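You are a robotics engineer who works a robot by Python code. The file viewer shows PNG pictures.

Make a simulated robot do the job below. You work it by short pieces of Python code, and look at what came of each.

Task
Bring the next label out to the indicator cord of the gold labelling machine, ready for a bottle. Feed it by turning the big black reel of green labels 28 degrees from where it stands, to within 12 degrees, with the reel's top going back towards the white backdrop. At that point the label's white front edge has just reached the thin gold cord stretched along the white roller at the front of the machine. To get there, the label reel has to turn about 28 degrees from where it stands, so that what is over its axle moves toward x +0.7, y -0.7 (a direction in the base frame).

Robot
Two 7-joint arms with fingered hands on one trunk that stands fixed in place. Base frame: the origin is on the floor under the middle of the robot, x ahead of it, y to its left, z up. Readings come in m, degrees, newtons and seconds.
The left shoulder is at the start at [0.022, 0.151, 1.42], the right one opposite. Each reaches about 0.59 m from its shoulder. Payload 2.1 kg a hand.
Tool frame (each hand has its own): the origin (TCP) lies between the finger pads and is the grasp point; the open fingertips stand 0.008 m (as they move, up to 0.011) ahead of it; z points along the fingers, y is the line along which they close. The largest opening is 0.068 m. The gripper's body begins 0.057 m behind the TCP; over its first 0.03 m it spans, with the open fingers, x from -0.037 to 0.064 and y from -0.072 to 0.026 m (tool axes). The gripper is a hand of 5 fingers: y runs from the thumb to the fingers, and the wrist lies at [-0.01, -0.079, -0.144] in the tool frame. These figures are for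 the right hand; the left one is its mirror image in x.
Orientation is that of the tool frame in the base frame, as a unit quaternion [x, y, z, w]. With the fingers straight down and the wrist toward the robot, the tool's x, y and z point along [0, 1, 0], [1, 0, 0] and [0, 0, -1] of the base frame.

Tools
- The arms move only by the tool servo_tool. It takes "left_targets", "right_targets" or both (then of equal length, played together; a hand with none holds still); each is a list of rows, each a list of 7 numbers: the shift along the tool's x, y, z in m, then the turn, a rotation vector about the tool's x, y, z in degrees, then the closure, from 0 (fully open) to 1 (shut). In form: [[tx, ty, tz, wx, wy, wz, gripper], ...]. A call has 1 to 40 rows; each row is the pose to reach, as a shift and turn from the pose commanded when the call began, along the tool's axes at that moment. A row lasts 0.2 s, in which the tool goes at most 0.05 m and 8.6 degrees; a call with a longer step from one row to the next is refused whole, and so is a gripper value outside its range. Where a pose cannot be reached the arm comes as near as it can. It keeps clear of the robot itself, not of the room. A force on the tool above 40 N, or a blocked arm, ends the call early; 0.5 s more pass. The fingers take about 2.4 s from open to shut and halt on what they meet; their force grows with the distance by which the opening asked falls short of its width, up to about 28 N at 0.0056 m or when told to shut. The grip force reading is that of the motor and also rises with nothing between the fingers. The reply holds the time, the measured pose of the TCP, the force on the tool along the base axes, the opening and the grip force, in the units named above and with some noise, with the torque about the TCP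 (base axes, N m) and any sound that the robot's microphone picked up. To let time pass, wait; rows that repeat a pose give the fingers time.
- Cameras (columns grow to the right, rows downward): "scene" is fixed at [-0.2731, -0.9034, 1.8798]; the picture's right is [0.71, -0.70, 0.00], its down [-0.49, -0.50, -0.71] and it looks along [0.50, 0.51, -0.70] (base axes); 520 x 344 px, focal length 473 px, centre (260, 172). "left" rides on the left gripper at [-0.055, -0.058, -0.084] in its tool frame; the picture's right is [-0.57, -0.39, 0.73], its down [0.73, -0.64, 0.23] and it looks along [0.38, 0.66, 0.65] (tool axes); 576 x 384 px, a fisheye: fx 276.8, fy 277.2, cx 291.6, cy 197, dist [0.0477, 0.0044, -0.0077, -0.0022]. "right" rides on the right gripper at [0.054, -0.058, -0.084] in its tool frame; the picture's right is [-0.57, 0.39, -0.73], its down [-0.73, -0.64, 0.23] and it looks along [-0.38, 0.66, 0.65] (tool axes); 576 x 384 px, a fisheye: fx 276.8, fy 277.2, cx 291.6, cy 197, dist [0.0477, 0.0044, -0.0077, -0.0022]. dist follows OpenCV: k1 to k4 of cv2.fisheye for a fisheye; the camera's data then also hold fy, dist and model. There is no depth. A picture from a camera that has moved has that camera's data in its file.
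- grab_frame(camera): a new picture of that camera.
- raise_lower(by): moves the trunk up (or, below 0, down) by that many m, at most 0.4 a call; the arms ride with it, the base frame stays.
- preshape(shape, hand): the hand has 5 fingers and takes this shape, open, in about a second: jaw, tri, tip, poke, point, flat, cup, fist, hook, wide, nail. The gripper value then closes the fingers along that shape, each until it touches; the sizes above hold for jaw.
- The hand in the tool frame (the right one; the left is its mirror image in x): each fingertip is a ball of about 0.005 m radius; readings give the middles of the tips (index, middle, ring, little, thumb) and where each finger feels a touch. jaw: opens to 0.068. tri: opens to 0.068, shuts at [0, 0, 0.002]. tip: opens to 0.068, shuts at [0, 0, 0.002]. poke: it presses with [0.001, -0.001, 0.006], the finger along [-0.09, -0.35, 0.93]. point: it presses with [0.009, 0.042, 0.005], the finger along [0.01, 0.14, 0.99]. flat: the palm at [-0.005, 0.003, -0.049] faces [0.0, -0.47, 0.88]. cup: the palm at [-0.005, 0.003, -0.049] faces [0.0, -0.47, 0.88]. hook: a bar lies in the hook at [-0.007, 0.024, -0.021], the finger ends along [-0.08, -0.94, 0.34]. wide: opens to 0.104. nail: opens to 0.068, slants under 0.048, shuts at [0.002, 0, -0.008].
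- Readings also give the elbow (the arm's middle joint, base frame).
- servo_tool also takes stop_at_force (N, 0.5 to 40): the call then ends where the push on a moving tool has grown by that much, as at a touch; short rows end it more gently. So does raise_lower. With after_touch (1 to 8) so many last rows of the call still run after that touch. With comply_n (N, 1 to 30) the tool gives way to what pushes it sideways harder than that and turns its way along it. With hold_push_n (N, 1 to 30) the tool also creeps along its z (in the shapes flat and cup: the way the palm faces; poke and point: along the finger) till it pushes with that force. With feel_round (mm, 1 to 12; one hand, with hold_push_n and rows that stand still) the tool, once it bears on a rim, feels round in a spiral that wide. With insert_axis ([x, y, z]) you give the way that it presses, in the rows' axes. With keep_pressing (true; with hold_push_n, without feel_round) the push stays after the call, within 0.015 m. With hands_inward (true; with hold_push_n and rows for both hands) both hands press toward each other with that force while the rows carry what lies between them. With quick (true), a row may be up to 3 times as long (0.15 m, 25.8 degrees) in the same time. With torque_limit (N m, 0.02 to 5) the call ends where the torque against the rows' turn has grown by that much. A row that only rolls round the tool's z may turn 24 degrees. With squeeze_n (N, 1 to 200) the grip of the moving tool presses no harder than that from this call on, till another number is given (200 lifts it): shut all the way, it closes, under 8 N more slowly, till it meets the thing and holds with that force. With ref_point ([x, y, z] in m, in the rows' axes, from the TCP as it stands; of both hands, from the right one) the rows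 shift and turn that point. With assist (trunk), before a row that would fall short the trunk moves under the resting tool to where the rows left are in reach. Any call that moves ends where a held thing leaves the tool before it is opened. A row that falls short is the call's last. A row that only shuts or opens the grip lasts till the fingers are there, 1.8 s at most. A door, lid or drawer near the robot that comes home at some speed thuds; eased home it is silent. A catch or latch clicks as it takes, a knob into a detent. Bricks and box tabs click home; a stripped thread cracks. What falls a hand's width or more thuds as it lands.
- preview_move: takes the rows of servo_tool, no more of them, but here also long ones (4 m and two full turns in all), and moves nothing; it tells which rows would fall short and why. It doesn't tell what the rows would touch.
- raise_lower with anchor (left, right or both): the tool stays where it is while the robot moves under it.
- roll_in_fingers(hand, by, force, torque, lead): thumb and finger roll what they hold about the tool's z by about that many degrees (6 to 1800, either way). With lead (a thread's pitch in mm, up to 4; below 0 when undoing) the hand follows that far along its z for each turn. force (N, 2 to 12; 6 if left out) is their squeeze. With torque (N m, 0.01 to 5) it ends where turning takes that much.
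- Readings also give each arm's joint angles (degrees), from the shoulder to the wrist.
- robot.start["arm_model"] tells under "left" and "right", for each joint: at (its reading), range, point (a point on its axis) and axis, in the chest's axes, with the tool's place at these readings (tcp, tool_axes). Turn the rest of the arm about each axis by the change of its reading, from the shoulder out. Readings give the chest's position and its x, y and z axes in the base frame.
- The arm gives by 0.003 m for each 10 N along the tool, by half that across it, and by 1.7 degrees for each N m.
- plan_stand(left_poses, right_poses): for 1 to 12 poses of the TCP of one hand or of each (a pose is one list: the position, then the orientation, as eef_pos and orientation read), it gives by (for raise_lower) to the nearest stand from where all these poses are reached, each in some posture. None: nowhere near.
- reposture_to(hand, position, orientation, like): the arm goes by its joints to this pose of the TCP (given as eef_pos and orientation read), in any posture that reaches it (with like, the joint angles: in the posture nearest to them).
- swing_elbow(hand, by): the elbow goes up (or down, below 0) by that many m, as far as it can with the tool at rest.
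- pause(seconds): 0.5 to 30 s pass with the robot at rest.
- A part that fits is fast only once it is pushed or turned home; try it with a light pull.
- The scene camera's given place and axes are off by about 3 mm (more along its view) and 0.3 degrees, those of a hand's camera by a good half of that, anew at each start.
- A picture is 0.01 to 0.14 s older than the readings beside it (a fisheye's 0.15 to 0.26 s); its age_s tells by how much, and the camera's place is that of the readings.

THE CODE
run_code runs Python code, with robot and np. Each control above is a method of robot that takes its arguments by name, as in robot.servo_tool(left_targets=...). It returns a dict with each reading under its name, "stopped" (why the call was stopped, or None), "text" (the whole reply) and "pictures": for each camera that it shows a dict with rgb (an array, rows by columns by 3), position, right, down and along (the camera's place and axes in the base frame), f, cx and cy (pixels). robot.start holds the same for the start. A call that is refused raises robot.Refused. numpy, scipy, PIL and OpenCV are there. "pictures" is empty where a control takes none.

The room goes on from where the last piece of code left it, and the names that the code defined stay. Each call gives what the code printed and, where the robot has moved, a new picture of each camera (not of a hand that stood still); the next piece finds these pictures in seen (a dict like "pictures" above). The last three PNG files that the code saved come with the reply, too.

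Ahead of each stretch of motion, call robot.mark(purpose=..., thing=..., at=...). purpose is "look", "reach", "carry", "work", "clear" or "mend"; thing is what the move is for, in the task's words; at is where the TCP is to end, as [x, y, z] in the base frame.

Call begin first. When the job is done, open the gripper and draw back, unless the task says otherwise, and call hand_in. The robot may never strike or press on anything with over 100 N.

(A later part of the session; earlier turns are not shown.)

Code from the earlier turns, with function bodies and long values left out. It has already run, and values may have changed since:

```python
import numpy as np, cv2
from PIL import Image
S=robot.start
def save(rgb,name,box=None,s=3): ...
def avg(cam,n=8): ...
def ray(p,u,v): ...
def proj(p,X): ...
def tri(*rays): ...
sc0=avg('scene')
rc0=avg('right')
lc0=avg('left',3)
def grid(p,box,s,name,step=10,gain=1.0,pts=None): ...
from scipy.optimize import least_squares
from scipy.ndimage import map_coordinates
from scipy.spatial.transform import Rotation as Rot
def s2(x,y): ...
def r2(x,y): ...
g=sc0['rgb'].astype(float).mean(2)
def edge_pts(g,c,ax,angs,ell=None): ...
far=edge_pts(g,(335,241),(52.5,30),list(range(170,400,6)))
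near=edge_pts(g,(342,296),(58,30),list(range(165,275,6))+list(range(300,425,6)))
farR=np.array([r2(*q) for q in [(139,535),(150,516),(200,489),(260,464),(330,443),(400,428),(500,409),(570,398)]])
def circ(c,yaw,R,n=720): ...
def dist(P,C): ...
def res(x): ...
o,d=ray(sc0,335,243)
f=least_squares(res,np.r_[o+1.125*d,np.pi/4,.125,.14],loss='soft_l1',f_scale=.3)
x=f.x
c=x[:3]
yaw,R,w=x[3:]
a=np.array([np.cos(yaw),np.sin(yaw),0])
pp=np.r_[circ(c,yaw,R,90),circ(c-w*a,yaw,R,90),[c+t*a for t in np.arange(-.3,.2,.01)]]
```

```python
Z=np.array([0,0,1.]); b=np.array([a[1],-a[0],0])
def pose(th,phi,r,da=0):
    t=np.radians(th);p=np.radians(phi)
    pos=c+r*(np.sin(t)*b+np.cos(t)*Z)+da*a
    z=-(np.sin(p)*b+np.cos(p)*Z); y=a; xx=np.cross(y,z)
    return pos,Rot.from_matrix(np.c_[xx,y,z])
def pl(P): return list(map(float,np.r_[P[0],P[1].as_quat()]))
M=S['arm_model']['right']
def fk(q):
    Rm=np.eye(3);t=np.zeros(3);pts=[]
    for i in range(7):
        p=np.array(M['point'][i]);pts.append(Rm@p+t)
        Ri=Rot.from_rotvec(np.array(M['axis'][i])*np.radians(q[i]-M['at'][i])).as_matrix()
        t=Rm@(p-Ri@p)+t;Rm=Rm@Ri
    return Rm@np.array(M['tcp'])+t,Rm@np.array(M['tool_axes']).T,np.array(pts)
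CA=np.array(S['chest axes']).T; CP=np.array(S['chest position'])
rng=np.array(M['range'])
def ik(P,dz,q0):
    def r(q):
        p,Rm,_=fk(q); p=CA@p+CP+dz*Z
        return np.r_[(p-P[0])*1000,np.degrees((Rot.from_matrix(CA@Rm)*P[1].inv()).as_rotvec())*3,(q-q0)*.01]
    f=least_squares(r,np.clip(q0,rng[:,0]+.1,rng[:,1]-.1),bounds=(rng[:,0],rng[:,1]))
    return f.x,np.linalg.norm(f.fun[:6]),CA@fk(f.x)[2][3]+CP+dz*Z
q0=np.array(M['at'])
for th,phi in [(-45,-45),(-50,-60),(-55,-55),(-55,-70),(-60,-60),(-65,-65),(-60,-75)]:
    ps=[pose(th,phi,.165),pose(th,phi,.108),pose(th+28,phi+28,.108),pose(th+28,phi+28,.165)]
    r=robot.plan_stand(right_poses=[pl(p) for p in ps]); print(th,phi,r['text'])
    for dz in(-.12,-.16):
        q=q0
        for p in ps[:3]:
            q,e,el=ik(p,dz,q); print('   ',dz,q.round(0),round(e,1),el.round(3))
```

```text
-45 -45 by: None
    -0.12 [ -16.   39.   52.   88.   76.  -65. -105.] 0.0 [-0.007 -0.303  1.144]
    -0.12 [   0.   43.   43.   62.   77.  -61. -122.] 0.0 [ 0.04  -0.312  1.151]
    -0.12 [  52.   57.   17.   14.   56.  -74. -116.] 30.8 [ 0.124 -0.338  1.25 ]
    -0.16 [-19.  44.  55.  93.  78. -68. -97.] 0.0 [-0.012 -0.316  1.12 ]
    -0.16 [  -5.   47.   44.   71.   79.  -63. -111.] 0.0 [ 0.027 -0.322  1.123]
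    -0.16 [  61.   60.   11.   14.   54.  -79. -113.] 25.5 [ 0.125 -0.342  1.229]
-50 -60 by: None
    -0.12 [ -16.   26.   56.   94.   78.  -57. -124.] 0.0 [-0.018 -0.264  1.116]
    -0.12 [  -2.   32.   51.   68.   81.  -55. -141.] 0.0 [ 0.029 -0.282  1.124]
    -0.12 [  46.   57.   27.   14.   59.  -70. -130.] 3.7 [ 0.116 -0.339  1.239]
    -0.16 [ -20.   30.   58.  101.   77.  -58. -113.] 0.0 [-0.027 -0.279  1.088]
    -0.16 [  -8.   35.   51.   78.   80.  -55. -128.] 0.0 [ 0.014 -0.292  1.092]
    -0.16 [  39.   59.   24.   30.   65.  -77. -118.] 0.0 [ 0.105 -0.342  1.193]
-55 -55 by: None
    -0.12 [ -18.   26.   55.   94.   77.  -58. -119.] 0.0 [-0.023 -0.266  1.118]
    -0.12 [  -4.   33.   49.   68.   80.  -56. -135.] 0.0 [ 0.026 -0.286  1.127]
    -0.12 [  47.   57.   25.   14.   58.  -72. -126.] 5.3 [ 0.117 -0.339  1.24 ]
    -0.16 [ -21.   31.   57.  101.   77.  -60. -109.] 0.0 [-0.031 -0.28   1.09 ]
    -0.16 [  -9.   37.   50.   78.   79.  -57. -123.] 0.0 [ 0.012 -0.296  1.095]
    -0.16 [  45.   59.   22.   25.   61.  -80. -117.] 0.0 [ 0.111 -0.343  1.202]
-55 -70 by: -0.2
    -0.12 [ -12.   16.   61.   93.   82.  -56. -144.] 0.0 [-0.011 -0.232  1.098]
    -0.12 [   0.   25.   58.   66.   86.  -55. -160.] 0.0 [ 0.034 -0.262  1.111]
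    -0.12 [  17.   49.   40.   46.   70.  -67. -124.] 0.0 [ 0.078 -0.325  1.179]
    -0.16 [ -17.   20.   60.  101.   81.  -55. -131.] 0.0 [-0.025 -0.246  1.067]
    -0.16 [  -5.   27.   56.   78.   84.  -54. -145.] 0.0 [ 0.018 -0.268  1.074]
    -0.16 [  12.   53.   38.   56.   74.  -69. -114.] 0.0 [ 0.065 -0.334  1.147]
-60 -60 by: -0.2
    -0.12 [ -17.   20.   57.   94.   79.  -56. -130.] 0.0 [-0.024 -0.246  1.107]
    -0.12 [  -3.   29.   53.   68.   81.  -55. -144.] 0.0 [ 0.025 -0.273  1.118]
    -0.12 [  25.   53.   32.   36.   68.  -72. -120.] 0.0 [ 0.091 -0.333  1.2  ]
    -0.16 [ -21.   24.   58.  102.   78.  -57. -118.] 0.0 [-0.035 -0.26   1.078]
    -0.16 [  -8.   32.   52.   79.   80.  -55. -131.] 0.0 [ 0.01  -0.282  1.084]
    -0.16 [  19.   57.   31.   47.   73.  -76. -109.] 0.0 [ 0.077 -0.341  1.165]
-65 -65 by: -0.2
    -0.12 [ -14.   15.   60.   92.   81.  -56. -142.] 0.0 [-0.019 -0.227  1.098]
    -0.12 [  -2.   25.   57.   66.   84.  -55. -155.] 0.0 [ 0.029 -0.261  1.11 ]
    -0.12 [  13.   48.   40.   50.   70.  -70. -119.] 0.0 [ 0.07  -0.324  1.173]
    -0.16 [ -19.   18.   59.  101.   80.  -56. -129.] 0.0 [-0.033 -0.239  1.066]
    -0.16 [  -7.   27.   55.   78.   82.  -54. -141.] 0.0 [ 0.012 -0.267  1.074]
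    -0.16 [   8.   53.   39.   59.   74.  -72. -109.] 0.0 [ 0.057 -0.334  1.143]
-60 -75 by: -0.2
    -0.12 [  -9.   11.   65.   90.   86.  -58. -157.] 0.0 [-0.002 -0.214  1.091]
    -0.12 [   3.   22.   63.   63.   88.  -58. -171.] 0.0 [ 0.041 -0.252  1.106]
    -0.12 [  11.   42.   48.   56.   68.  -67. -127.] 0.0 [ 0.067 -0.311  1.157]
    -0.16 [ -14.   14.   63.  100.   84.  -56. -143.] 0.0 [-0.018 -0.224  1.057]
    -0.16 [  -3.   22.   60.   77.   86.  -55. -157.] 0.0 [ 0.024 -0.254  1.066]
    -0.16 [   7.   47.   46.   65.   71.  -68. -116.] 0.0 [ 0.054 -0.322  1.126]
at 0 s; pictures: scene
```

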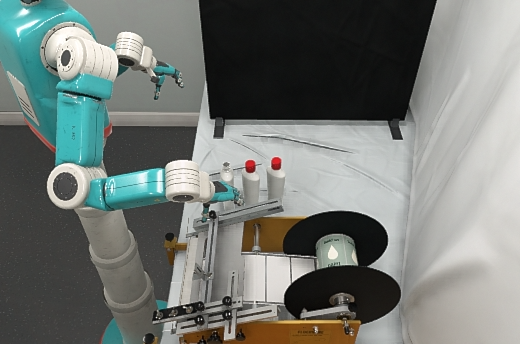

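```python
def loc(X): d=X-c; return np.round([d@a,d@b,X[2]],3)
def sA(x,y): return ray(sc0,140+x/5-.5,140+y/5-.5)
def rA(x,y): return ray(rc0,x/3-.5,y/3-.5)
for n,p,q in [('knob',(364,372),(310,349)),('rail end',(708,291),(765,355)),('wing',(349,675),(317,880)),('slot end',(467,662),(507,886)),('knob2',(434,803),(540,1135)),('shaft collar',(582,545),(550,620)),('rail2 hole',(495,808),(603,1115)),('rail2end',(686,828),(820,1098))]:
    X,e=tri(sA(*p),rA(*q)); print(n,X.round(3),loc(X),np.round(e,4))
print('open bottle',tri(sA(432,121),rA(447,27),ray(lc0,487,134)))
print('black foot',tri(ray(sc0,218,137),ray(lc0,344,221)))
def cur(r): return np.array(r['right_eef_pos']),Rot.from_quat(r['right_orientation'])
def row(C,P,g):
    return list(map(float,np.r_[C[1].inv().apply(P[0]-C[0]),np.degrees((C[1].inv()*P[1]).as_rotvec()),g]))
C0=cur(S)
for th,phi in[(-60,-60),(-58,-62)]:
  for dz in (.14,.17,.2):
    P=pose(th,phi,.175); P=(P[0]+dz*Z,P[1]); print(P[0],row(C0,P,0))
    print(robot.preview_move(right_targets=[row(C0,P,0)])['text'])
```

```text
knob [ 0.191 -0.258  0.953] [ 0.095 -0.303  0.953] [0.0017 0.0017]
rail end [ 0.325 -0.373  1.004] [ 0.109 -0.127  1.004] [0.0008 0.0008]
wing [ 0.066 -0.392  0.957] [-0.088 -0.296  0.957] [0.0025 0.0025]
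slot end [ 0.101 -0.437  0.978] [-0.095 -0.24   0.978] [0.0012 0.0012]
knob2 [ 0.04  -0.486  0.994] [-0.173 -0.248  0.994] [0.0003 0.0003]
shaft collar [ 0.208 -0.4    0.926] [ 0.007 -0.191  0.926] [0.002 0.002]
rail2 hole [ 0.056 -0.504  0.991] [-0.174 -0.223  0.991] [0.001 0.001]
rail2end [ 0.101 -0.573  1.006] [-0.191 -0.143  1.006] [0.0005 0.0005]
open bottle (array([ 0.31978793, -0.16649305,  0.98257876]), [np.float64(0.0024386524821915258), np.float64(0.0026647608906872075), np.float64(0.0008713362189488028)])
black foot (array([0.51361325, 0.10590435, 0.79806369]), [np.float64(0.0020425396786764383), np.float64(0.0020425396786765003)])
[ 0.23078831 -0.43245637  1.18355049] [-0.03439274061554455, 0.12685193917476967, -0.02578131764272748, -23.486919703351646, -56.75969598336615, -40.45369434509873, 0.0]
every row is in reach
right fingertips at the last pose, as now bent (base frame): [[0.257, -0.404, 1.18], [0.262, -0.408, 1.189], [0.264, -0.41, 1.2], [0.259, -0.407, 1.215], [0.203, -0.459, 1.184]]
[ 0.23078831 -0.43245637  1.21355049] [-0.034435173387809, 0.1268095064025052, -0.05578125762466185, -23.486919703351646, -56.75969598336615, -40.45369434509873, 0.0]
every row is in reach
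right fingertips at the last pose, as now bent (base frame): [[0.257, -0.404, 1.21], [0.262, -0.408, 1.219], [0.264, -0.41, 1.23], [0.259, -0.407, 1.245], [0.203, -0.459, 1.214]]
[ 0.23078831 -0.43245637  1.24355049] [-0.034477606160073455, 0.12676707363024076, -0.08578119760659644, -23.486919703351646, -56.75969598336615, -40.45369434509873, 0.0]
every row is in reach
right fingertips at the last pose, as now bent (base frame): [[0.257, -0.404, 1.24], [0.262, -0.408, 1.249], [0.264, -0.41, 1.26], [0.259, -0.407, 1.275], [0.203, -0.459, 1.244]]
[ 0.23300358 -0.43469022  1.18878636] [-0.03663399953847629, 0.12905979806610876, -0.031017152116495805, -24.26240126932818, -58.6450154332999, -40.1585311174905, 0.0]
every row is in reach
right fingertips at the last pose, as now bent (base frame): [[0.259, -0.406, 1.186], [0.264, -0.41, 1.195], [0.266, -0.412, 1.206], [0.26, -0.409, 1.22], [0.205, -0.461, 1.189]]
[ 0.23300358 -0.43469022  1.21878636] [-0.03667643231074074, 0.12901736529384433, -0.061017092098430176, -24.26240126932818, -58.6450154332999, -40.1585311174905, 0.0]
every row is in reach
right fingertips at the last pose, as now bent (base frame): [[0.259, -0.406, 1.216], [0.264, -0.41, 1.225], [0.266, -0.412, 1.236], [0.26, -0.409, 1.25], [0.205, -0.461, 1.219]]
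[ 0.23300358 -0.43469022  1.24878636] [-0.03671886508300519, 0.12897493252157988, -0.09101703208036477, -24.26240126932818, -58.6450154332999, -40.1585311174905, 0.0]
every row is in reach
right fingertips at the last pose, as now bent (base frame): [[0.259, -0.406, 1.246], [0.264, -0.41, 1.255], [0.266, -0.412, 1.266], [0.26, -0.409, 1.28], [0.205, -0.461, 1.249]]
at 0 s; pictures: scene
```

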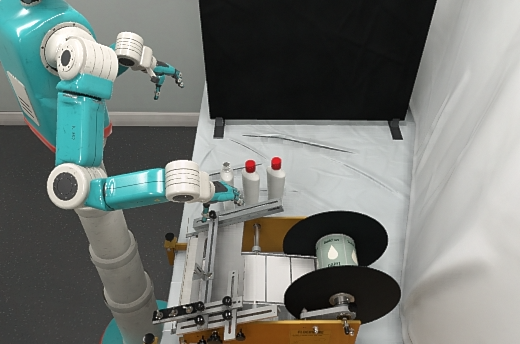

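```python
X,e=tri(sA(148,484),rA(3,402)); print('front knob',X,e)
from scipy.spatial.transform import Slerp
def ease(n): t=np.arange(1,n+1)/n; return t*t*(3-2*t)
def path(C,P,n,g0,g1):
    sl=Slerp([0,1],Rot.concatenate([C[1],P[1]]))
    return [row(C,(C[0]+s*(P[0]-C[0]),sl(s)),g0+s*(g1-g0)) for s in ease(n)]
TH,PH,DZ=-56,-60,.17
G=pose(TH,PH,.108)
PRE=(G[0]-G[1].apply([0,0,.07]),G[1])
UP=(PRE[0]+DZ*Z,PRE[1])
rows=path(C0,UP,14,0,.25)
print(robot.preview_move(right_targets=rows)['text'])
robot.mark(purpose='reach',thing='big black reel of green labels',at=list(map(float,G[0])))
r=robot.servo_tool(right_targets=rows); print(r['text']); print(UP[0],UP[1].as_quat())
```

```text
front knob [ 0.10478628 -0.16643681  0.85681089] [np.float64(0.0025311037790601144), np.float64(0.0025311037790600745)]
every row is in reach
right fingertips at the last pose, as now bent (base frame): [[0.258, -0.405, 1.218], [0.263, -0.409, 1.227], [0.265, -0.411, 1.238], [0.26, -0.408, 1.253], [0.204, -0.46, 1.222]]
t: 4.0
left_eef_pos: [0.2515, -0.0375, 1.1948]
left_orientation: [0.707, 0.707, 0.001, -0.003]
left_contact_force: [0.9, -0.3, -0.3]
left_ft_torque: [-0.02, -0.01, -0.01]
left_grip_width: 0.0678
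left_gripper_force: 0.1
left_shape: jaw
left_fingertips: [[-0.0037, 0.0383, 0.0025], [0.0068, 0.0384, 0.003], [0.0182, 0.0387, 0.0001], [0.0282, 0.0369, -0.0123], [-0.0001, -0.0386, 0.0009]]
left_joint angles: [25.9, 2.4, -61.5, 123.2, -9.9, -115.3, 56.9]
left_elbow: [0.127, 0.139, 1.2272]
right_eef_pos: [0.2309, -0.4323, 1.222]
right_orientation: [0.335, 0.798, -0.194, 0.461]
right_contact_force: [0.6, -0.8, 0.0]
right_ft_torque: [0.01, 0.01, 0.0]
right_grip_width: 0.0505
right_gripper_force: 0.1
right_shape: jaw
right_fingertips: [[0.0039, 0.03, 0.0039], [-0.007, 0.0286, 0.0036], [-0.018, 0.0314, 0.0], [-0.028, 0.0308, -0.0088], [0.0003, -0.0302, 0.0011]]
right_joint angles: [-28.0, 26.1, 59.4, 110.0, 78.7, -55.0, -110.1]
right_elbow: [-0.0558, -0.2687, 1.2507]
right joints allow a turn about the tool's z of: [90.0, -220.0]
trunk travel left (down, up): [-0.659, 0.245]
chest position: [0.0039, -0.0023, 1.4197]
chest axes: [[1.0, 0.0, -0.0091], [0.0, 1.0, 0.002], [0.0091, -0.002, 1.0]]
[ 0.23177173 -0.43344804  1.22144332] [ 0.33308427  0.79940908 -0.19230629  0.46153904]
at 4 s; pictures: scene, right
```

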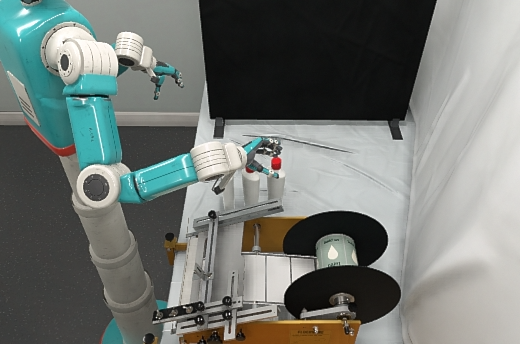

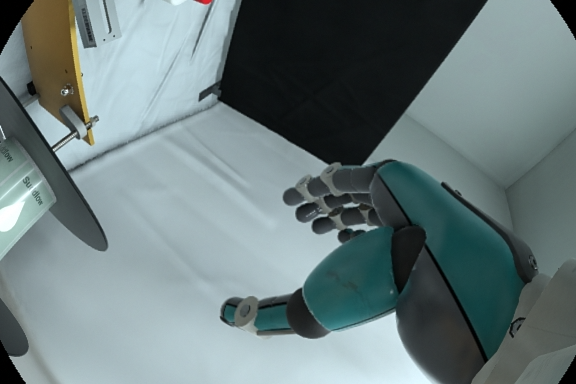

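```python
rc1=avg('right',5); sc1=avg('scene',8)
grid(rc1,(0,40,160,384),4,'a.png',pts=proj(rc1,pp))
grid(sc1,(140,190,330,344),7,'b.png')
```

```text
at 4 s; pictures: a.png, b.png
```

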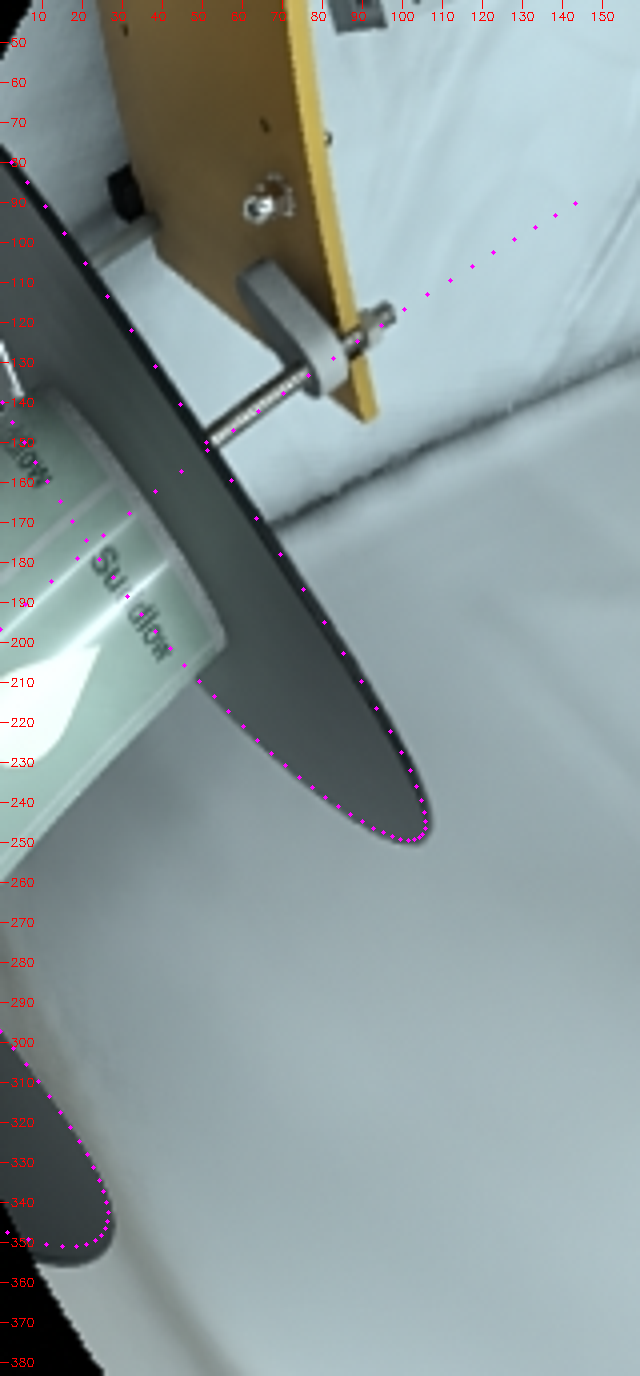

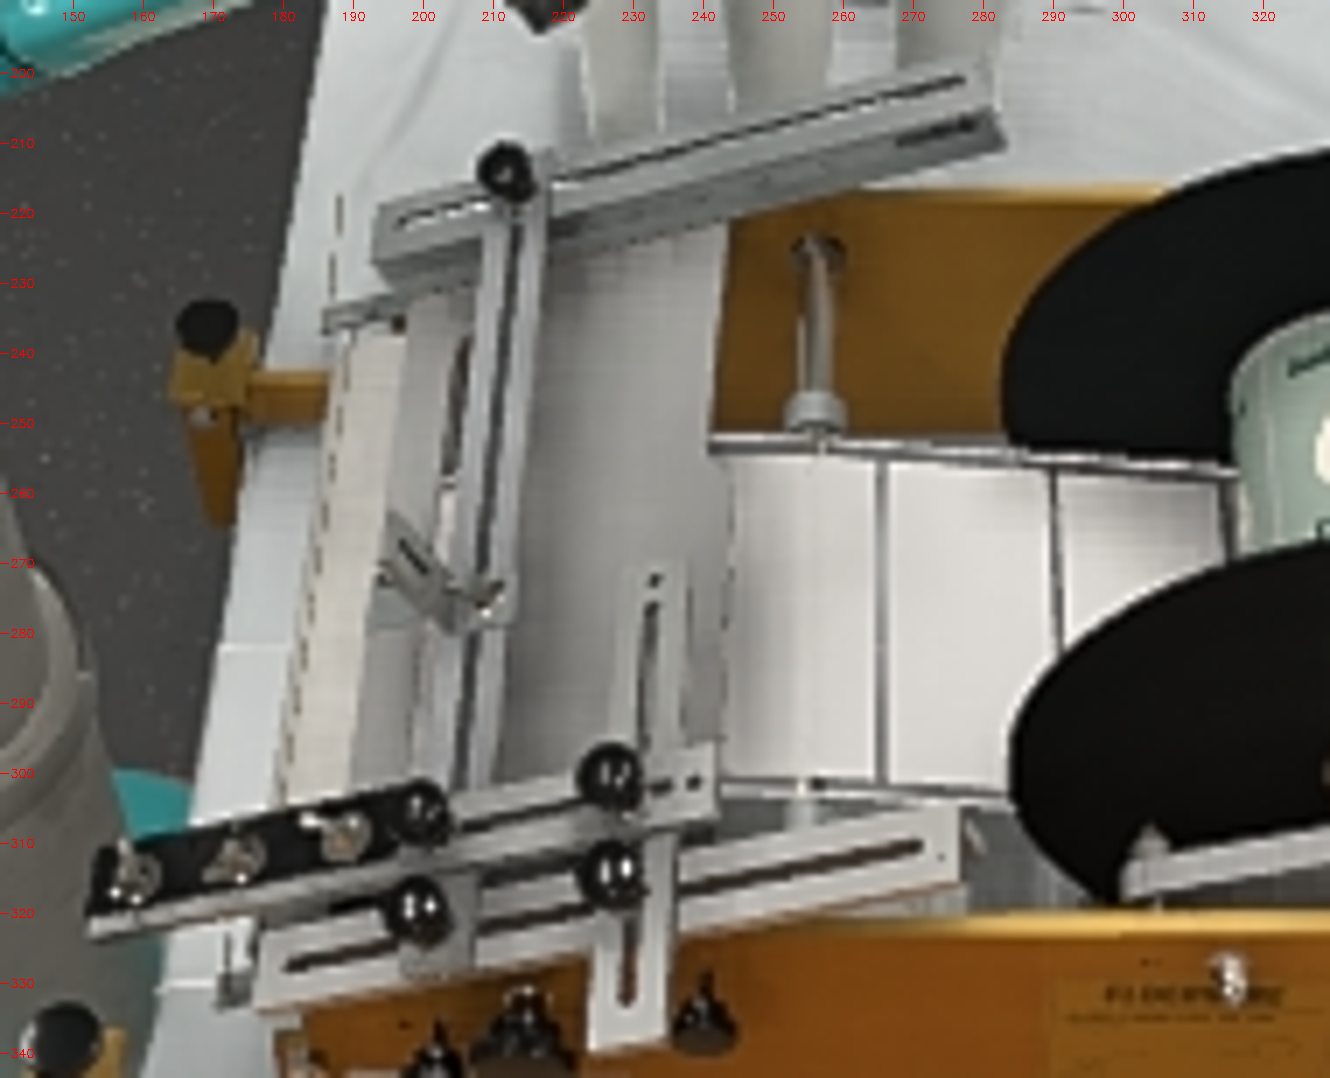

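```python
r=robot.raise_lower(by=-DZ); print(r['text']); print(PRE[0])
rc2=avg('right',5)
grid(rc2,(0,0,420,384),3,'a.png',step=20,pts=proj(rc2,pp))
```

```text
t: 6.7
left_eef_pos: [0.2504, -0.0375, 1.0254]
left_orientation: [0.707, 0.707, 0.001, -0.003]
left_contact_force: [-0.1, -0.3, 0.7]
left_ft_torque: [0.0, 0.01, 0.0]
left_grip_width: 0.0678
left_gripper_force: 0.1
left_shape: jaw
left_fingertips: [[-0.0037, 0.0383, 0.0025], [0.0068, 0.0384, 0.003], [0.0182, 0.0387, 0.0001], [0.0282, 0.0369, -0.0123], [-0.0001, -0.0386, 0.0009]]
left_joint angles: [23.1, 0.2, -59.8, 124.5, -15.1, -115.4, 52.2]
left_elbow: [0.1164, 0.1292, 1.0495]
right_eef_pos: [0.2303, -0.4314, 1.0529]
right_orientation: [0.335, 0.799, -0.193, 0.461]
right_contact_force: [0.1, 0.7, 0.9]
right_ft_torque: [0.02, 0.02, 0.01]
right_grip_width: 0.0505
right_gripper_force: 0.0
right_shape: jaw
right_fingertips: [[0.0039, 0.03, 0.0039], [-0.007, 0.0286, 0.0036], [-0.018, 0.0314, 0.0], [-0.028, 0.0308, -0.0088], [0.0003, -0.0302, 0.0011]]
right_joint angles: [-32.1, 27.9, 59.1, 110.8, 82.4, -50.5, -109.5]
right_elbow: [-0.0644, -0.2709, 1.091]
trunk travel left (down, up): [-0.489, 0.415]
chest position: [0.0102, -0.002, 1.2494]
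chest axes: [[0.9993, 0.0001, -0.0369], [0.0, 1.0, 0.002], [0.0369, -0.002, 0.9993]]
[ 0.23177173 -0.43344804  1.05144332]
at 7 s; pictures: scene, right, left, a.png
```

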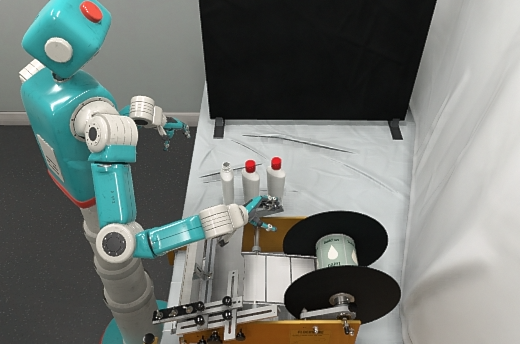

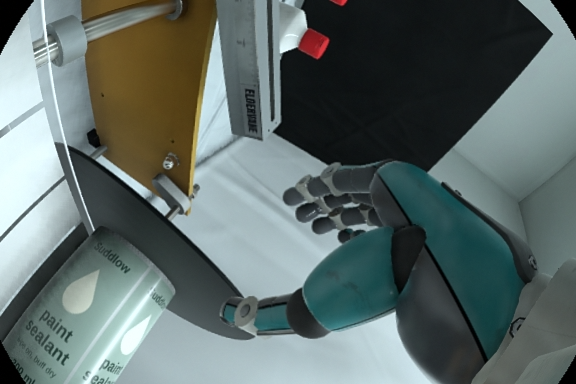

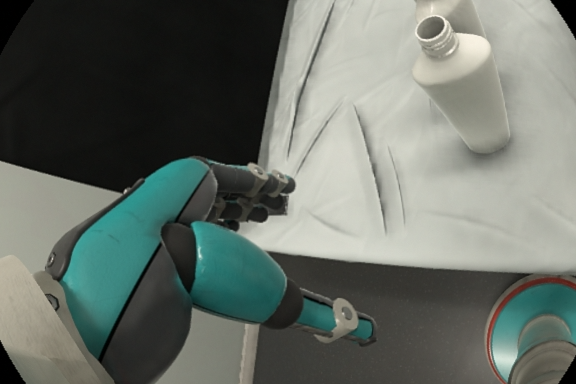

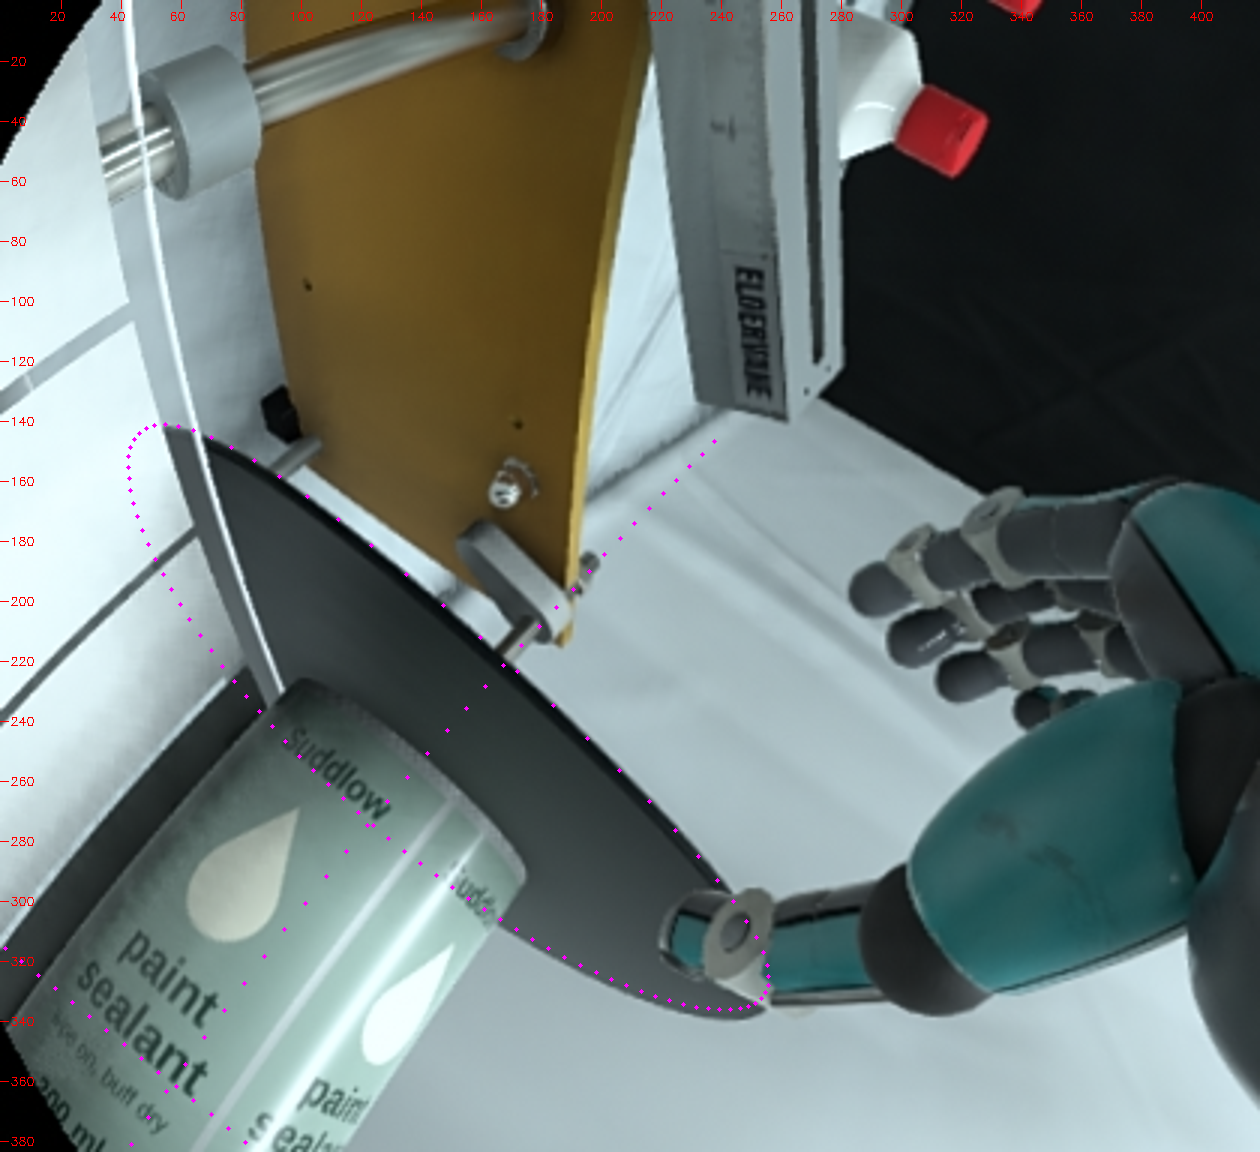

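```python
def arc(c_,yaw_,R_,ths):
    a_=np.array([np.cos(yaw_),np.sin(yaw_),0]);b_=np.array([a_[1],-a_[0],0]);t=np.radians(ths)
    return c_+R_*(np.outer(np.sin(t),b_)+np.outer(np.cos(t),Z))
def sil(p,cc,win=6,mincon=45):
    g=p['rgb'].astype(float).mean(2); out=[];T=[]
    cen=proj(p,circ(cc,yaw,R)).mean(0)
    for th in np.arange(-180,180,2.5):
        q=proj(p,arc(cc,yaw,R,[th-.5,th,th+.5])); tg=q[2]-q[0]; n=np.array([tg[1],-tg[0]]);n/=np.linalg.norm(n)
        qi=proj(p,arc(cc,yaw,R*.9,[th]))[0]
        if n@(q[1]-qi)<0:n=-n
        ts=np.arange(-win,win,.1);U=q[1]+ts[:,None]*n
        if U.min()<1 or U[:,0].max()>g.shape[1]-2 or U[:,1].max()>g.shape[0]-2: continue
        v=map_coordinates(g,[U[:,1],U[:,0]],order=1)
        hi=np.median(v[-15:]);lo=v.min()
        if v[:15].max()>90 or hi-lo<mincon or hi<110 or v[-15:].std()>6: continue
        i=np.where(v<(lo+hi)/2)[0][-1]; out.append(U[i]);T.append(th)
    return np.array(out),np.array(T)
obs=[]
for p,wn in((rc1,5),(rc2,7),(sc1,3)):
    U,T=sil(p,c,wn); obs.append((p,U,T)); print(len(U),T)
U,T=sil(rc0,c,4); k=(U[:,0]<290)&(U[:,1]<215); obs.append((rc0,U[k],T[k]))
def res2(x):
    cc=x[:3];yw,RR,t=x[3:6];aa=np.array([np.cos(yw),np.sin(yw),0]);o=[]
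    for p,U,T in obs:
        P=arc(cc,yw,RR,T);vis=((p['position']-P)*(P-cc)).sum(1)>0
        off=x[6:8] if p is sc1 else x[8:10]
        d1=dist(U+off,proj(p,circ(cc+aa*t/2,yw,RR)));d2=dist(U+off,proj(p,circ(cc-aa*t/2,yw,RR)))
        o.append(np.where(vis,d1,d2))
    return np.r_[np.concatenate(o),x[6:8]*.5,x[8:10]*1.5]
f2=least_squares(res2,np.r_[c,yaw,R,.003,0,0,0,0],loss='cauchy',f_scale=.7,x_scale=[.001]*3+[.01,.001,.001,1,1,1,1])
print(f2.x.round(4),np.degrees(f2.x[3]),np.median(abs(f2.fun)), loc(f2.x[:3]))
grid(rc2,(0,100,320,384),4,'a.png',step=20,pts=obs[1][1])
```

```text
68 [-77.5 -75.  -72.5 -62.5 -60.  -57.5 -55.  -52.5 -50.  -47.5 -42.5 -40.
 -37.5 -32.5 -30.  -27.5 -25.  -22.5 -20.  -17.5 -15.  -12.5 -10.   -7.5
  -5.   -2.5   0.    2.5   5.    7.5  10.   12.5  15.   17.5  20.   22.5
  25.   27.5  30.   32.5  35.   37.5  40.   42.5  45.   47.5  50.   52.5
  55.   57.5  60.   62.5  65.   67.5  70.   72.5  75.   77.5  80.   82.5
  85.   87.5  90.   92.5  95.   97.5 100.  102.5]
54 [-177.5 -117.5 -112.5 -107.5 -100.   -95.   -85.   -82.5  -80.   -77.5
  -75.   -72.5  -70.   -67.5  -65.   -62.5  -60.   -57.5  -55.   -52.5
  -50.   -47.5  -45.   -42.5  -40.   -37.5   17.5   20.    22.5   25.
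   27.5   30.    32.5   35.    37.5   40.    42.5   45.    47.5   50.
   52.5   55.    57.5   60.    62.5   65.    67.5   70.    72.5   75.
  110.   115.   117.5  120. ]
67 [-35.  -32.5 -30.  -27.5 -25.  -22.5 -20.  -17.5 -15.  -12.5 -10.   -7.5
  -5.   -2.5   0.    2.5   5.    7.5  10.   12.5  15.   17.5  20.   22.5
  25.   27.5  30.   32.5  35.   37.5  40.   42.5  45.   47.5  50.   52.5
  55.   57.5  60.   62.5  65.   67.5  70.   72.5  75.   77.5  80.   82.5
  85.   87.5  90.   92.5  95.   97.5 100.  102.5 105.  107.5 110.  112.5
 115.  117.5 120.  122.5 125.  127.5 130. ]
[ 0.3348 -0.5415  0.9589  0.7793  0.1249  0.0033  0.1476  0.148  -1.8541
  1.2829] 44.65054105904157 0.18233302181932337 [-0.003 -0.001  0.959]
at 7 s; pictures: a.png
```

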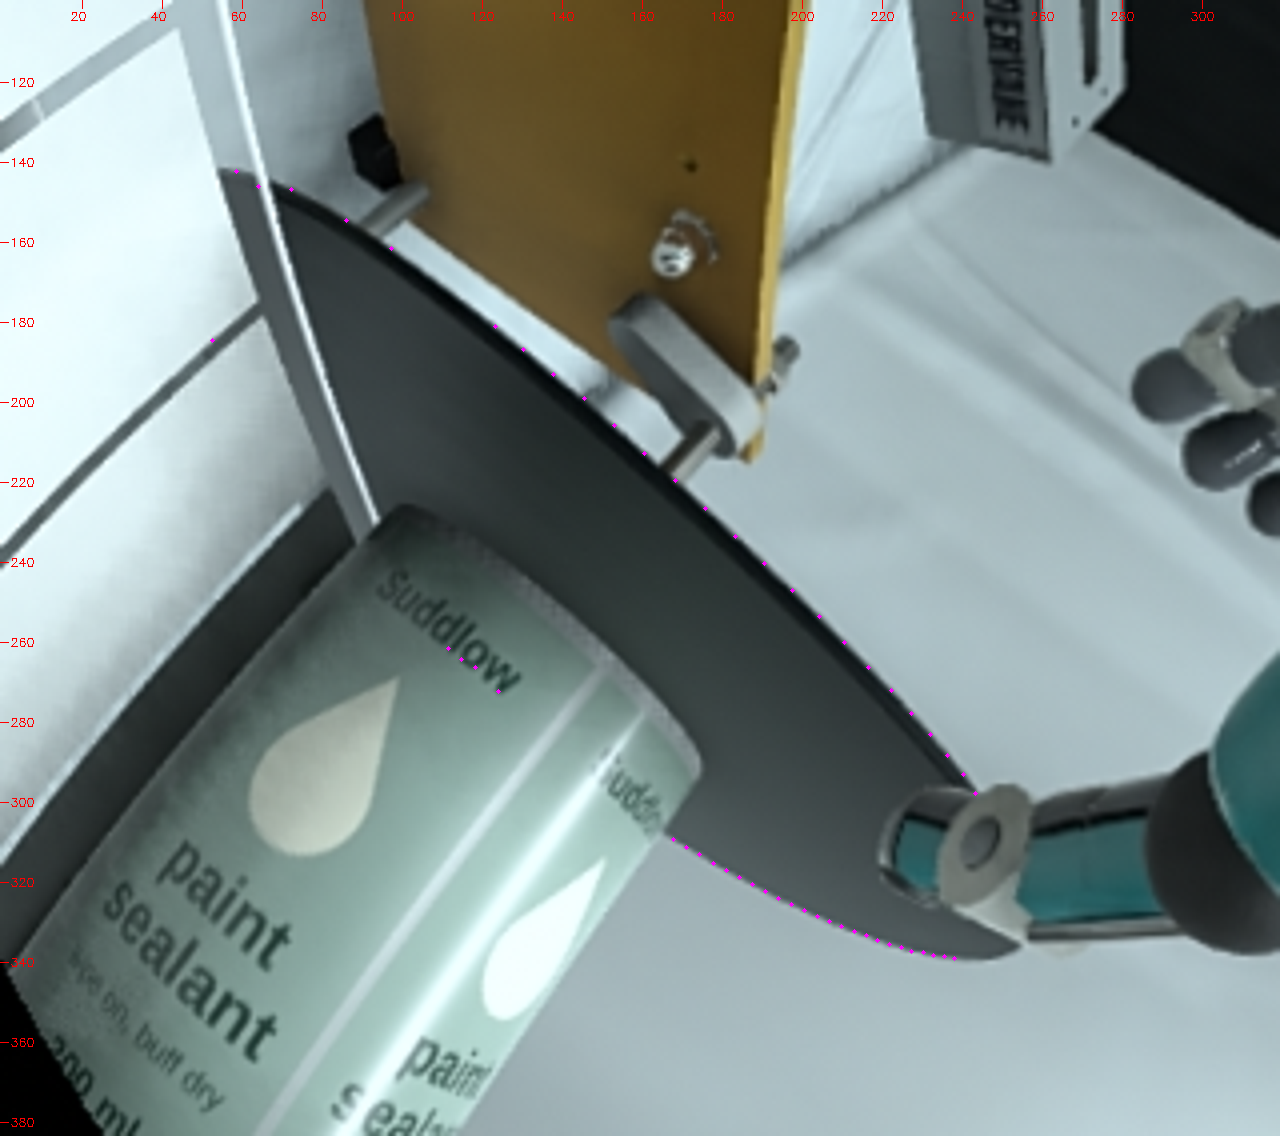

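```python
c_old=c.copy(); c=0.75*f2.x[:3]+0.25*c_old; yaw=np.radians(44.7); R=.125
a=np.array([np.cos(yaw),np.sin(yaw),0]); b=np.array([a[1],-a[0],0])
G=pose(TH,PH,.109); C=cur(r)
chk=[row(C,G,.7)]+[row(C,pose(TH+t,PH+t,.109),1) for t in(7,14,21,28,32)]
pv=robot.preview_move(right_targets=chk)['text']; print(pv)
if pv.startswith('every row'):
    Cc=((C[0]+PRE[0])/2,C[1])
    robot.mark(purpose='reach',thing='big black reel of green labels',at=list(map(float,G[0])))
    r=robot.servo_tool(right_targets=path(Cc,G,8,.25,.7)); print(r['text']); print(G[0],G[1].as_quat())
    rc3=avg('right',5)
    pp=np.r_[circ(c,yaw,R,180)]
    C=cur(r); tips=C[0]+C[1].apply(np.array(r['right_fingertips']))
    grid(rc3,(0,60,420,384),3,'a.png',step=20,pts=proj(rc3,np.r_[pp,tips]))
    print([loc(t) for t in tips])
```

```text
every row is in reach
right fingertips at the last pose, as now bent (base frame): [[0.325, -0.487, 1.053], [0.332, -0.494, 1.058], [0.339, -0.499, 1.066], [0.342, -0.502, 1.079], [0.285, -0.532, 1.056]]
t: 8.7
left_eef_pos: [0.2505, -0.0377, 1.0249]
left_orientation: [0.707, 0.707, 0.001, -0.003]
left_contact_force: [-0.1, -0.2, -0.7]
left_ft_torque: [-0.01, 0.05, -0.02]
left_grip_width: 0.0678
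left_gripper_force: 0.0
left_shape: jaw
left_fingertips: [[-0.0037, 0.0383, 0.0025], [0.0068, 0.0384, 0.003], [0.0182, 0.0387, 0.0001], [0.0282, 0.0369, -0.0123], [-0.0001, -0.0386, 0.0009]]
left_joint angles: [23.0, 0.3, -59.8, 124.6, -15.2, -115.4, 52.3]
left_elbow: [0.1199, 0.1289, 1.0499]
right_eef_pos: [0.2725, -0.476, 1.0196]
right_orientation: [0.33, 0.801, -0.19, 0.462]
right_contact_force: [0.8, -0.3, -0.3]
right_ft_torque: [0.02, 0.0, 0.0]
right_grip_width: 0.0194
right_gripper_force: 0.0
right_shape: jaw
right_fingertips: [[0.004, 0.0151, 0.0032], [-0.0067, 0.0154, 0.0031], [-0.0182, 0.0144, -0.0008], [-0.0289, 0.018, -0.0077], [-0.0002, -0.0151, 0.0022]]
right_joint angles: [-17.5, 37.5, 49.5, 84.2, 88.1, -48.8, -125.1]
right_elbow: [-0.0117, -0.3004, 1.0922]
right joints allow a turn about the tool's z of: [190.0, -170.0]
trunk travel left (down, up): [-0.489, 0.415]
chest position: [0.01, -0.0036, 1.2502]
chest axes: [[0.9993, 0.0001, -0.0374], [0.0, 1.0, 0.0023], [0.0374, -0.0023, 0.9993]]
[ 0.27187838 -0.47689136  1.01912391] [ 0.3335071   0.79923277 -0.19255041  0.46143725]
[array([ 0.016, -0.09 ,  1.015]), array([ 0.017, -0.085,  1.024]), array([ 0.016, -0.082,  1.036]), array([ 0.019, -0.083,  1.048]), array([-0.014, -0.088,  1.019])]
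at 9 s; pictures: scene, right, a.png
```

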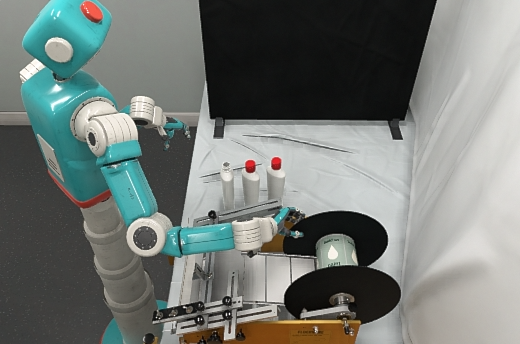

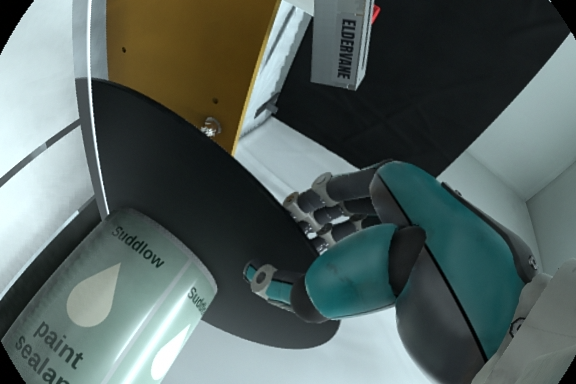

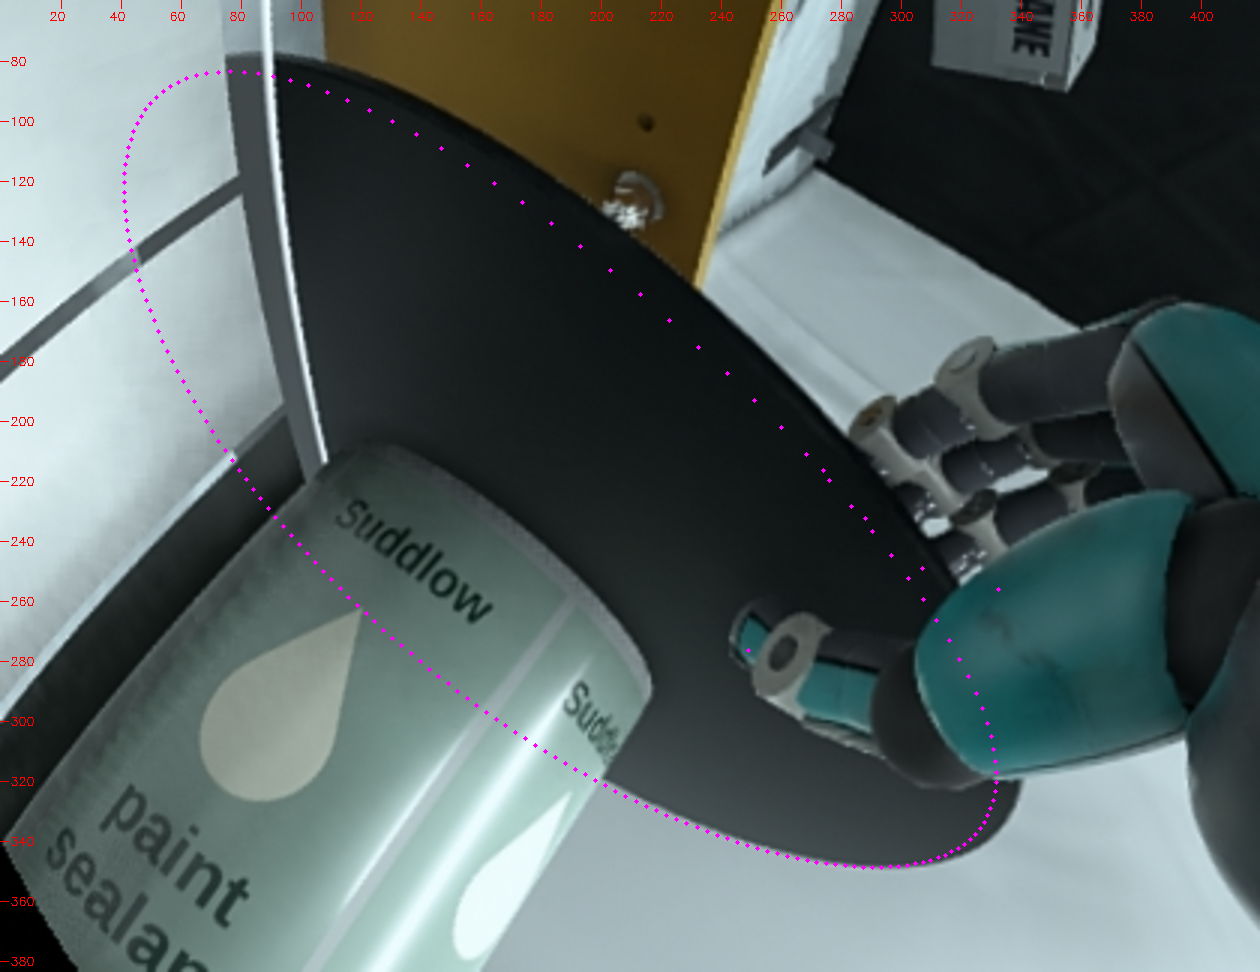

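```python
def r3(x,y): return (x/3-.5,60+y/3-.5)
g3=rc3['rgb'].astype(float)
def refine(p,U,n,win=4):
    g=p['rgb'].astype(float)[...,0]; n=np.array(n,float);n/=np.linalg.norm(n); ts=np.arange(-win,win,.1);Q=np.array(U)+ts[:,None]*n
    v=map_coordinates(g,[Q[:,1],Q[:,0]],order=1); i=np.where(v<(v.min()+np.median(v[-12:]))/2)[0][-1]; return Q[i]
U3=np.array([refine(rc3,r3(*q),n) for q,n in [((240,55),(0,-1)),((300,57),(0,-1)),((400,87),(.4,-1)),((480,127),(.5,-1)),((560,178),(.6,-1)),((670,265),(.7,-.7)),((730,320),(.7,-.7)),((780,368),(.7,-.7)),((835,428),(.7,-.7)),((1020,800),(1,0)),((990,848),(.7,.7)),((920,868),(0,1)),((840,865),(0,1)),((750,842),(-.3,1)),((650,802),(-.5,1))]])
ths=np.arange(-180,180,.5);PP=proj(rc3,arc(c,yaw,R,ths));T3=np.array([ths[np.linalg.norm(PP-u,axis=1).argmin()] for u in U3])
ob=[(p,U[(T>-150)&(T<105)],T[(T>-150)&(T<105)]) if p is rc2 else (p,U,T) for p,U,T in obs]
ob=[(p,U[::3],T[::3]) for p,U,T in ob]+[(rc3,U3,T3)]
PPs=proj(sc1,arc(c,yaw,R,ths)); ob.append((sc1,far[:9],np.array([ths[np.linalg.norm(PPs-u,axis=1).argmin()] for u in far[:9]])))
def pert(p,e):
    B=np.c_[p['right'],p['down'],p['along']];q=dict(p);q['position']=p['position']+B@e[:3]
    B=B@Rot.from_rotvec(e[3:]).as_matrix();q['right'],q['down'],q['along']=B.T;return q
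feat=[ # drop tips
 [(sc1,s2(494,399)),(rc0,r2(722,588)),(rc1,(100/4-.5,40+645/4-.5)),(rc2,(605/4-.5,100+860/4-.5)),(rc3,r3(569,792))],
 [(rc0,r2(503,621)),(rc2,(399/4-.5,100+676/4-.5)),(rc3,r3(362,607))]]
def res3(x):
    cc=x[:3];yw,RR,t=x[3:6];aa=np.array([np.cos(yw),np.sin(yw),0]);o=[]
    Pe=lambda p:pert(p,x[6:12] if p is sc1 else x[12:18])
    for p,U,T in ob:
        q=Pe(p);P=arc(cc,yw,RR,T);vis=((q['position']-P)*(P-cc)).sum(1)>0
        o.append(np.where(vis,dist(U,proj(q,circ(cc+aa*t/2,yw,RR))),dist(U,proj(q,circ(cc-aa*t/2,yw,RR))))*(2 if p is sc1 else 1))
    for i,F in enumerate(feat):
        for p,u in F:o.append(proj(Pe(p),x[18+3*i:21+3*i])[0]-u)
    return np.r_[np.concatenate(o),x[6:9]/.003,x[9:12]/.005,x[12:15]/.0015,x[15:18]/.003]
f3=least_squares(res3,np.r_[c,yaw,R,.003,np.zeros(12),.3026,-.5523,1.001,.28,-.53,.96],loss='soft_l1',x_scale=.001)
x3=f3.x;print(x3.round(4),np.degrees(x3[3]),np.std(f3.fun),(x3[:3]-c)@np.c_[a,b,Z])
cov=np.linalg.inv(f3.jac.T@f3.jac);print(np.sqrt(np.diag(cov)).round(4))
rim=arc(x3[:3],x3[3],.109,[TH])[0]; print('rim in tool',C[1].inv().apply(rim-C[0]))
for i in range(2):
    d_=x3[18+3*i:21+3*i]-x3[:3]; print(d_@a,np.hypot(d_@b,d_[2]),np.degrees(np.arctan2(d_@b,d_[2])))
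```

```text
[ 3.3510e-01 -5.3650e-01  9.6190e-01  7.8930e-01  1.2500e-01  1.4000e-03
 -1.0000e-04 -8.0000e-04  2.0000e-04  2.5000e-03 -3.1000e-03 -2.9000e-03
  6.0000e-04  9.0000e-04  6.0000e-04  9.1000e-03  2.9000e-03 -5.0000e-04
  3.0180e-01 -5.4890e-01  1.0048e+00  2.7930e-01 -5.2650e-01  9.6040e-01] 45.225547657488725 0.6974064034009743 [ 0.00298191 -0.00356172  0.00374019]
[0.0019 0.0013 0.0013 0.0059 0.0005 0.001  0.0027 0.0026 0.0028 0.0028
 0.0026 0.0054 0.0012 0.0015 0.0014 0.0039 0.0032 0.002  0.0021 0.0015
 0.0014 0.0048 0.0029 0.0027]
rim in tool [-0.00114573  0.00111739 -0.00453529]
-0.03242284546668076 0.045262186526492935 -18.76647444453676
-0.03261932283430478 0.04639680247577178 -91.81949411054606
at 9 s; pictures: none, as the robot has not moved
```

```python
c=0.8*x3[:3]+0.2*c; yaw=np.radians(45.0)
a=np.array([np.cos(yaw),np.sin(yaw),0]); b=np.array([a[1],-a[0],0])
sc3=avg('scene',6)
r=robot.servo_tool(right_targets=[[0,.0005,0,0,0,0,.85]]+[[0,.001,0,0,0,0,1]]*4,squeeze_n=18); print(r['text'])
```

```text
t: 10.7
left_eef_pos: [0.2504, -0.0376, 1.0249]
left_orientation: [0.707, 0.707, 0.001, -0.003]
left_contact_force: [0.3, -0.2, 0.0]
left_mean force: [0.16, -0.2, -0.16]
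left_ft_torque: [0.01, 0.01, 0.02]
left_grip_width: 0.0678
left_gripper_force: 0.1
left_shape: jaw
left_fingertips: [[-0.0037, 0.0383, 0.0025], [0.0068, 0.0384, 0.003], [0.0182, 0.0387, 0.0001], [0.0282, 0.0369, -0.0123], [-0.0001, -0.0386, 0.0009]]
left_joint angles: [23.0, 0.5, -59.5, 124.6, -14.9, -115.2, 52.2]
left_elbow: [0.1201, 0.1337, 1.0508]
right_eef_pos: [0.2727, -0.4759, 1.0199]
right_orientation: [0.331, 0.801, -0.19, 0.462]
right_contact_force: [-3.7, -2.7, 2.1]
right_mean force: [-3.73, -2.7, 0.77]
right_ft_torque: [0.0, 0.01, 0.03]
right_grip_width: 0.0049
right_gripper_force: 18.0
right_shape: jaw
right_fingertips: [[0.006, 0.0028, 0.0017], [-0.0071, 0.0043, 0.0014], [-0.0184, 0.0041, -0.0006], [-0.0291, 0.0057, -0.0078], [0.0009, -0.0036, 0.0]]
right_touch: [[0.0062, 0.0012, 0.0014], [-0.0072, 0.0015, 0.0005], [-0.0177, 0.0003, 0.0004], -, [0.0019, -0.0021, -0.0002]]
right_joint angles: [-17.6, 37.4, 49.2, 84.8, 87.5, -48.5, -124.4]
right_elbow: [-0.0117, -0.3004, 1.0922]
right joints allow a turn about the tool's z of: [190.0, -170.0]
trunk travel left (down, up): [-0.489, 0.415]
chest position: [0.0082, -0.0042, 1.2505]
chest axes: [[0.9993, 0.0001, -0.0361], [0.0, 1.0, 0.003], [0.0361, -0.003, 0.9993]]
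at 11 s; pictures: scene, right
```

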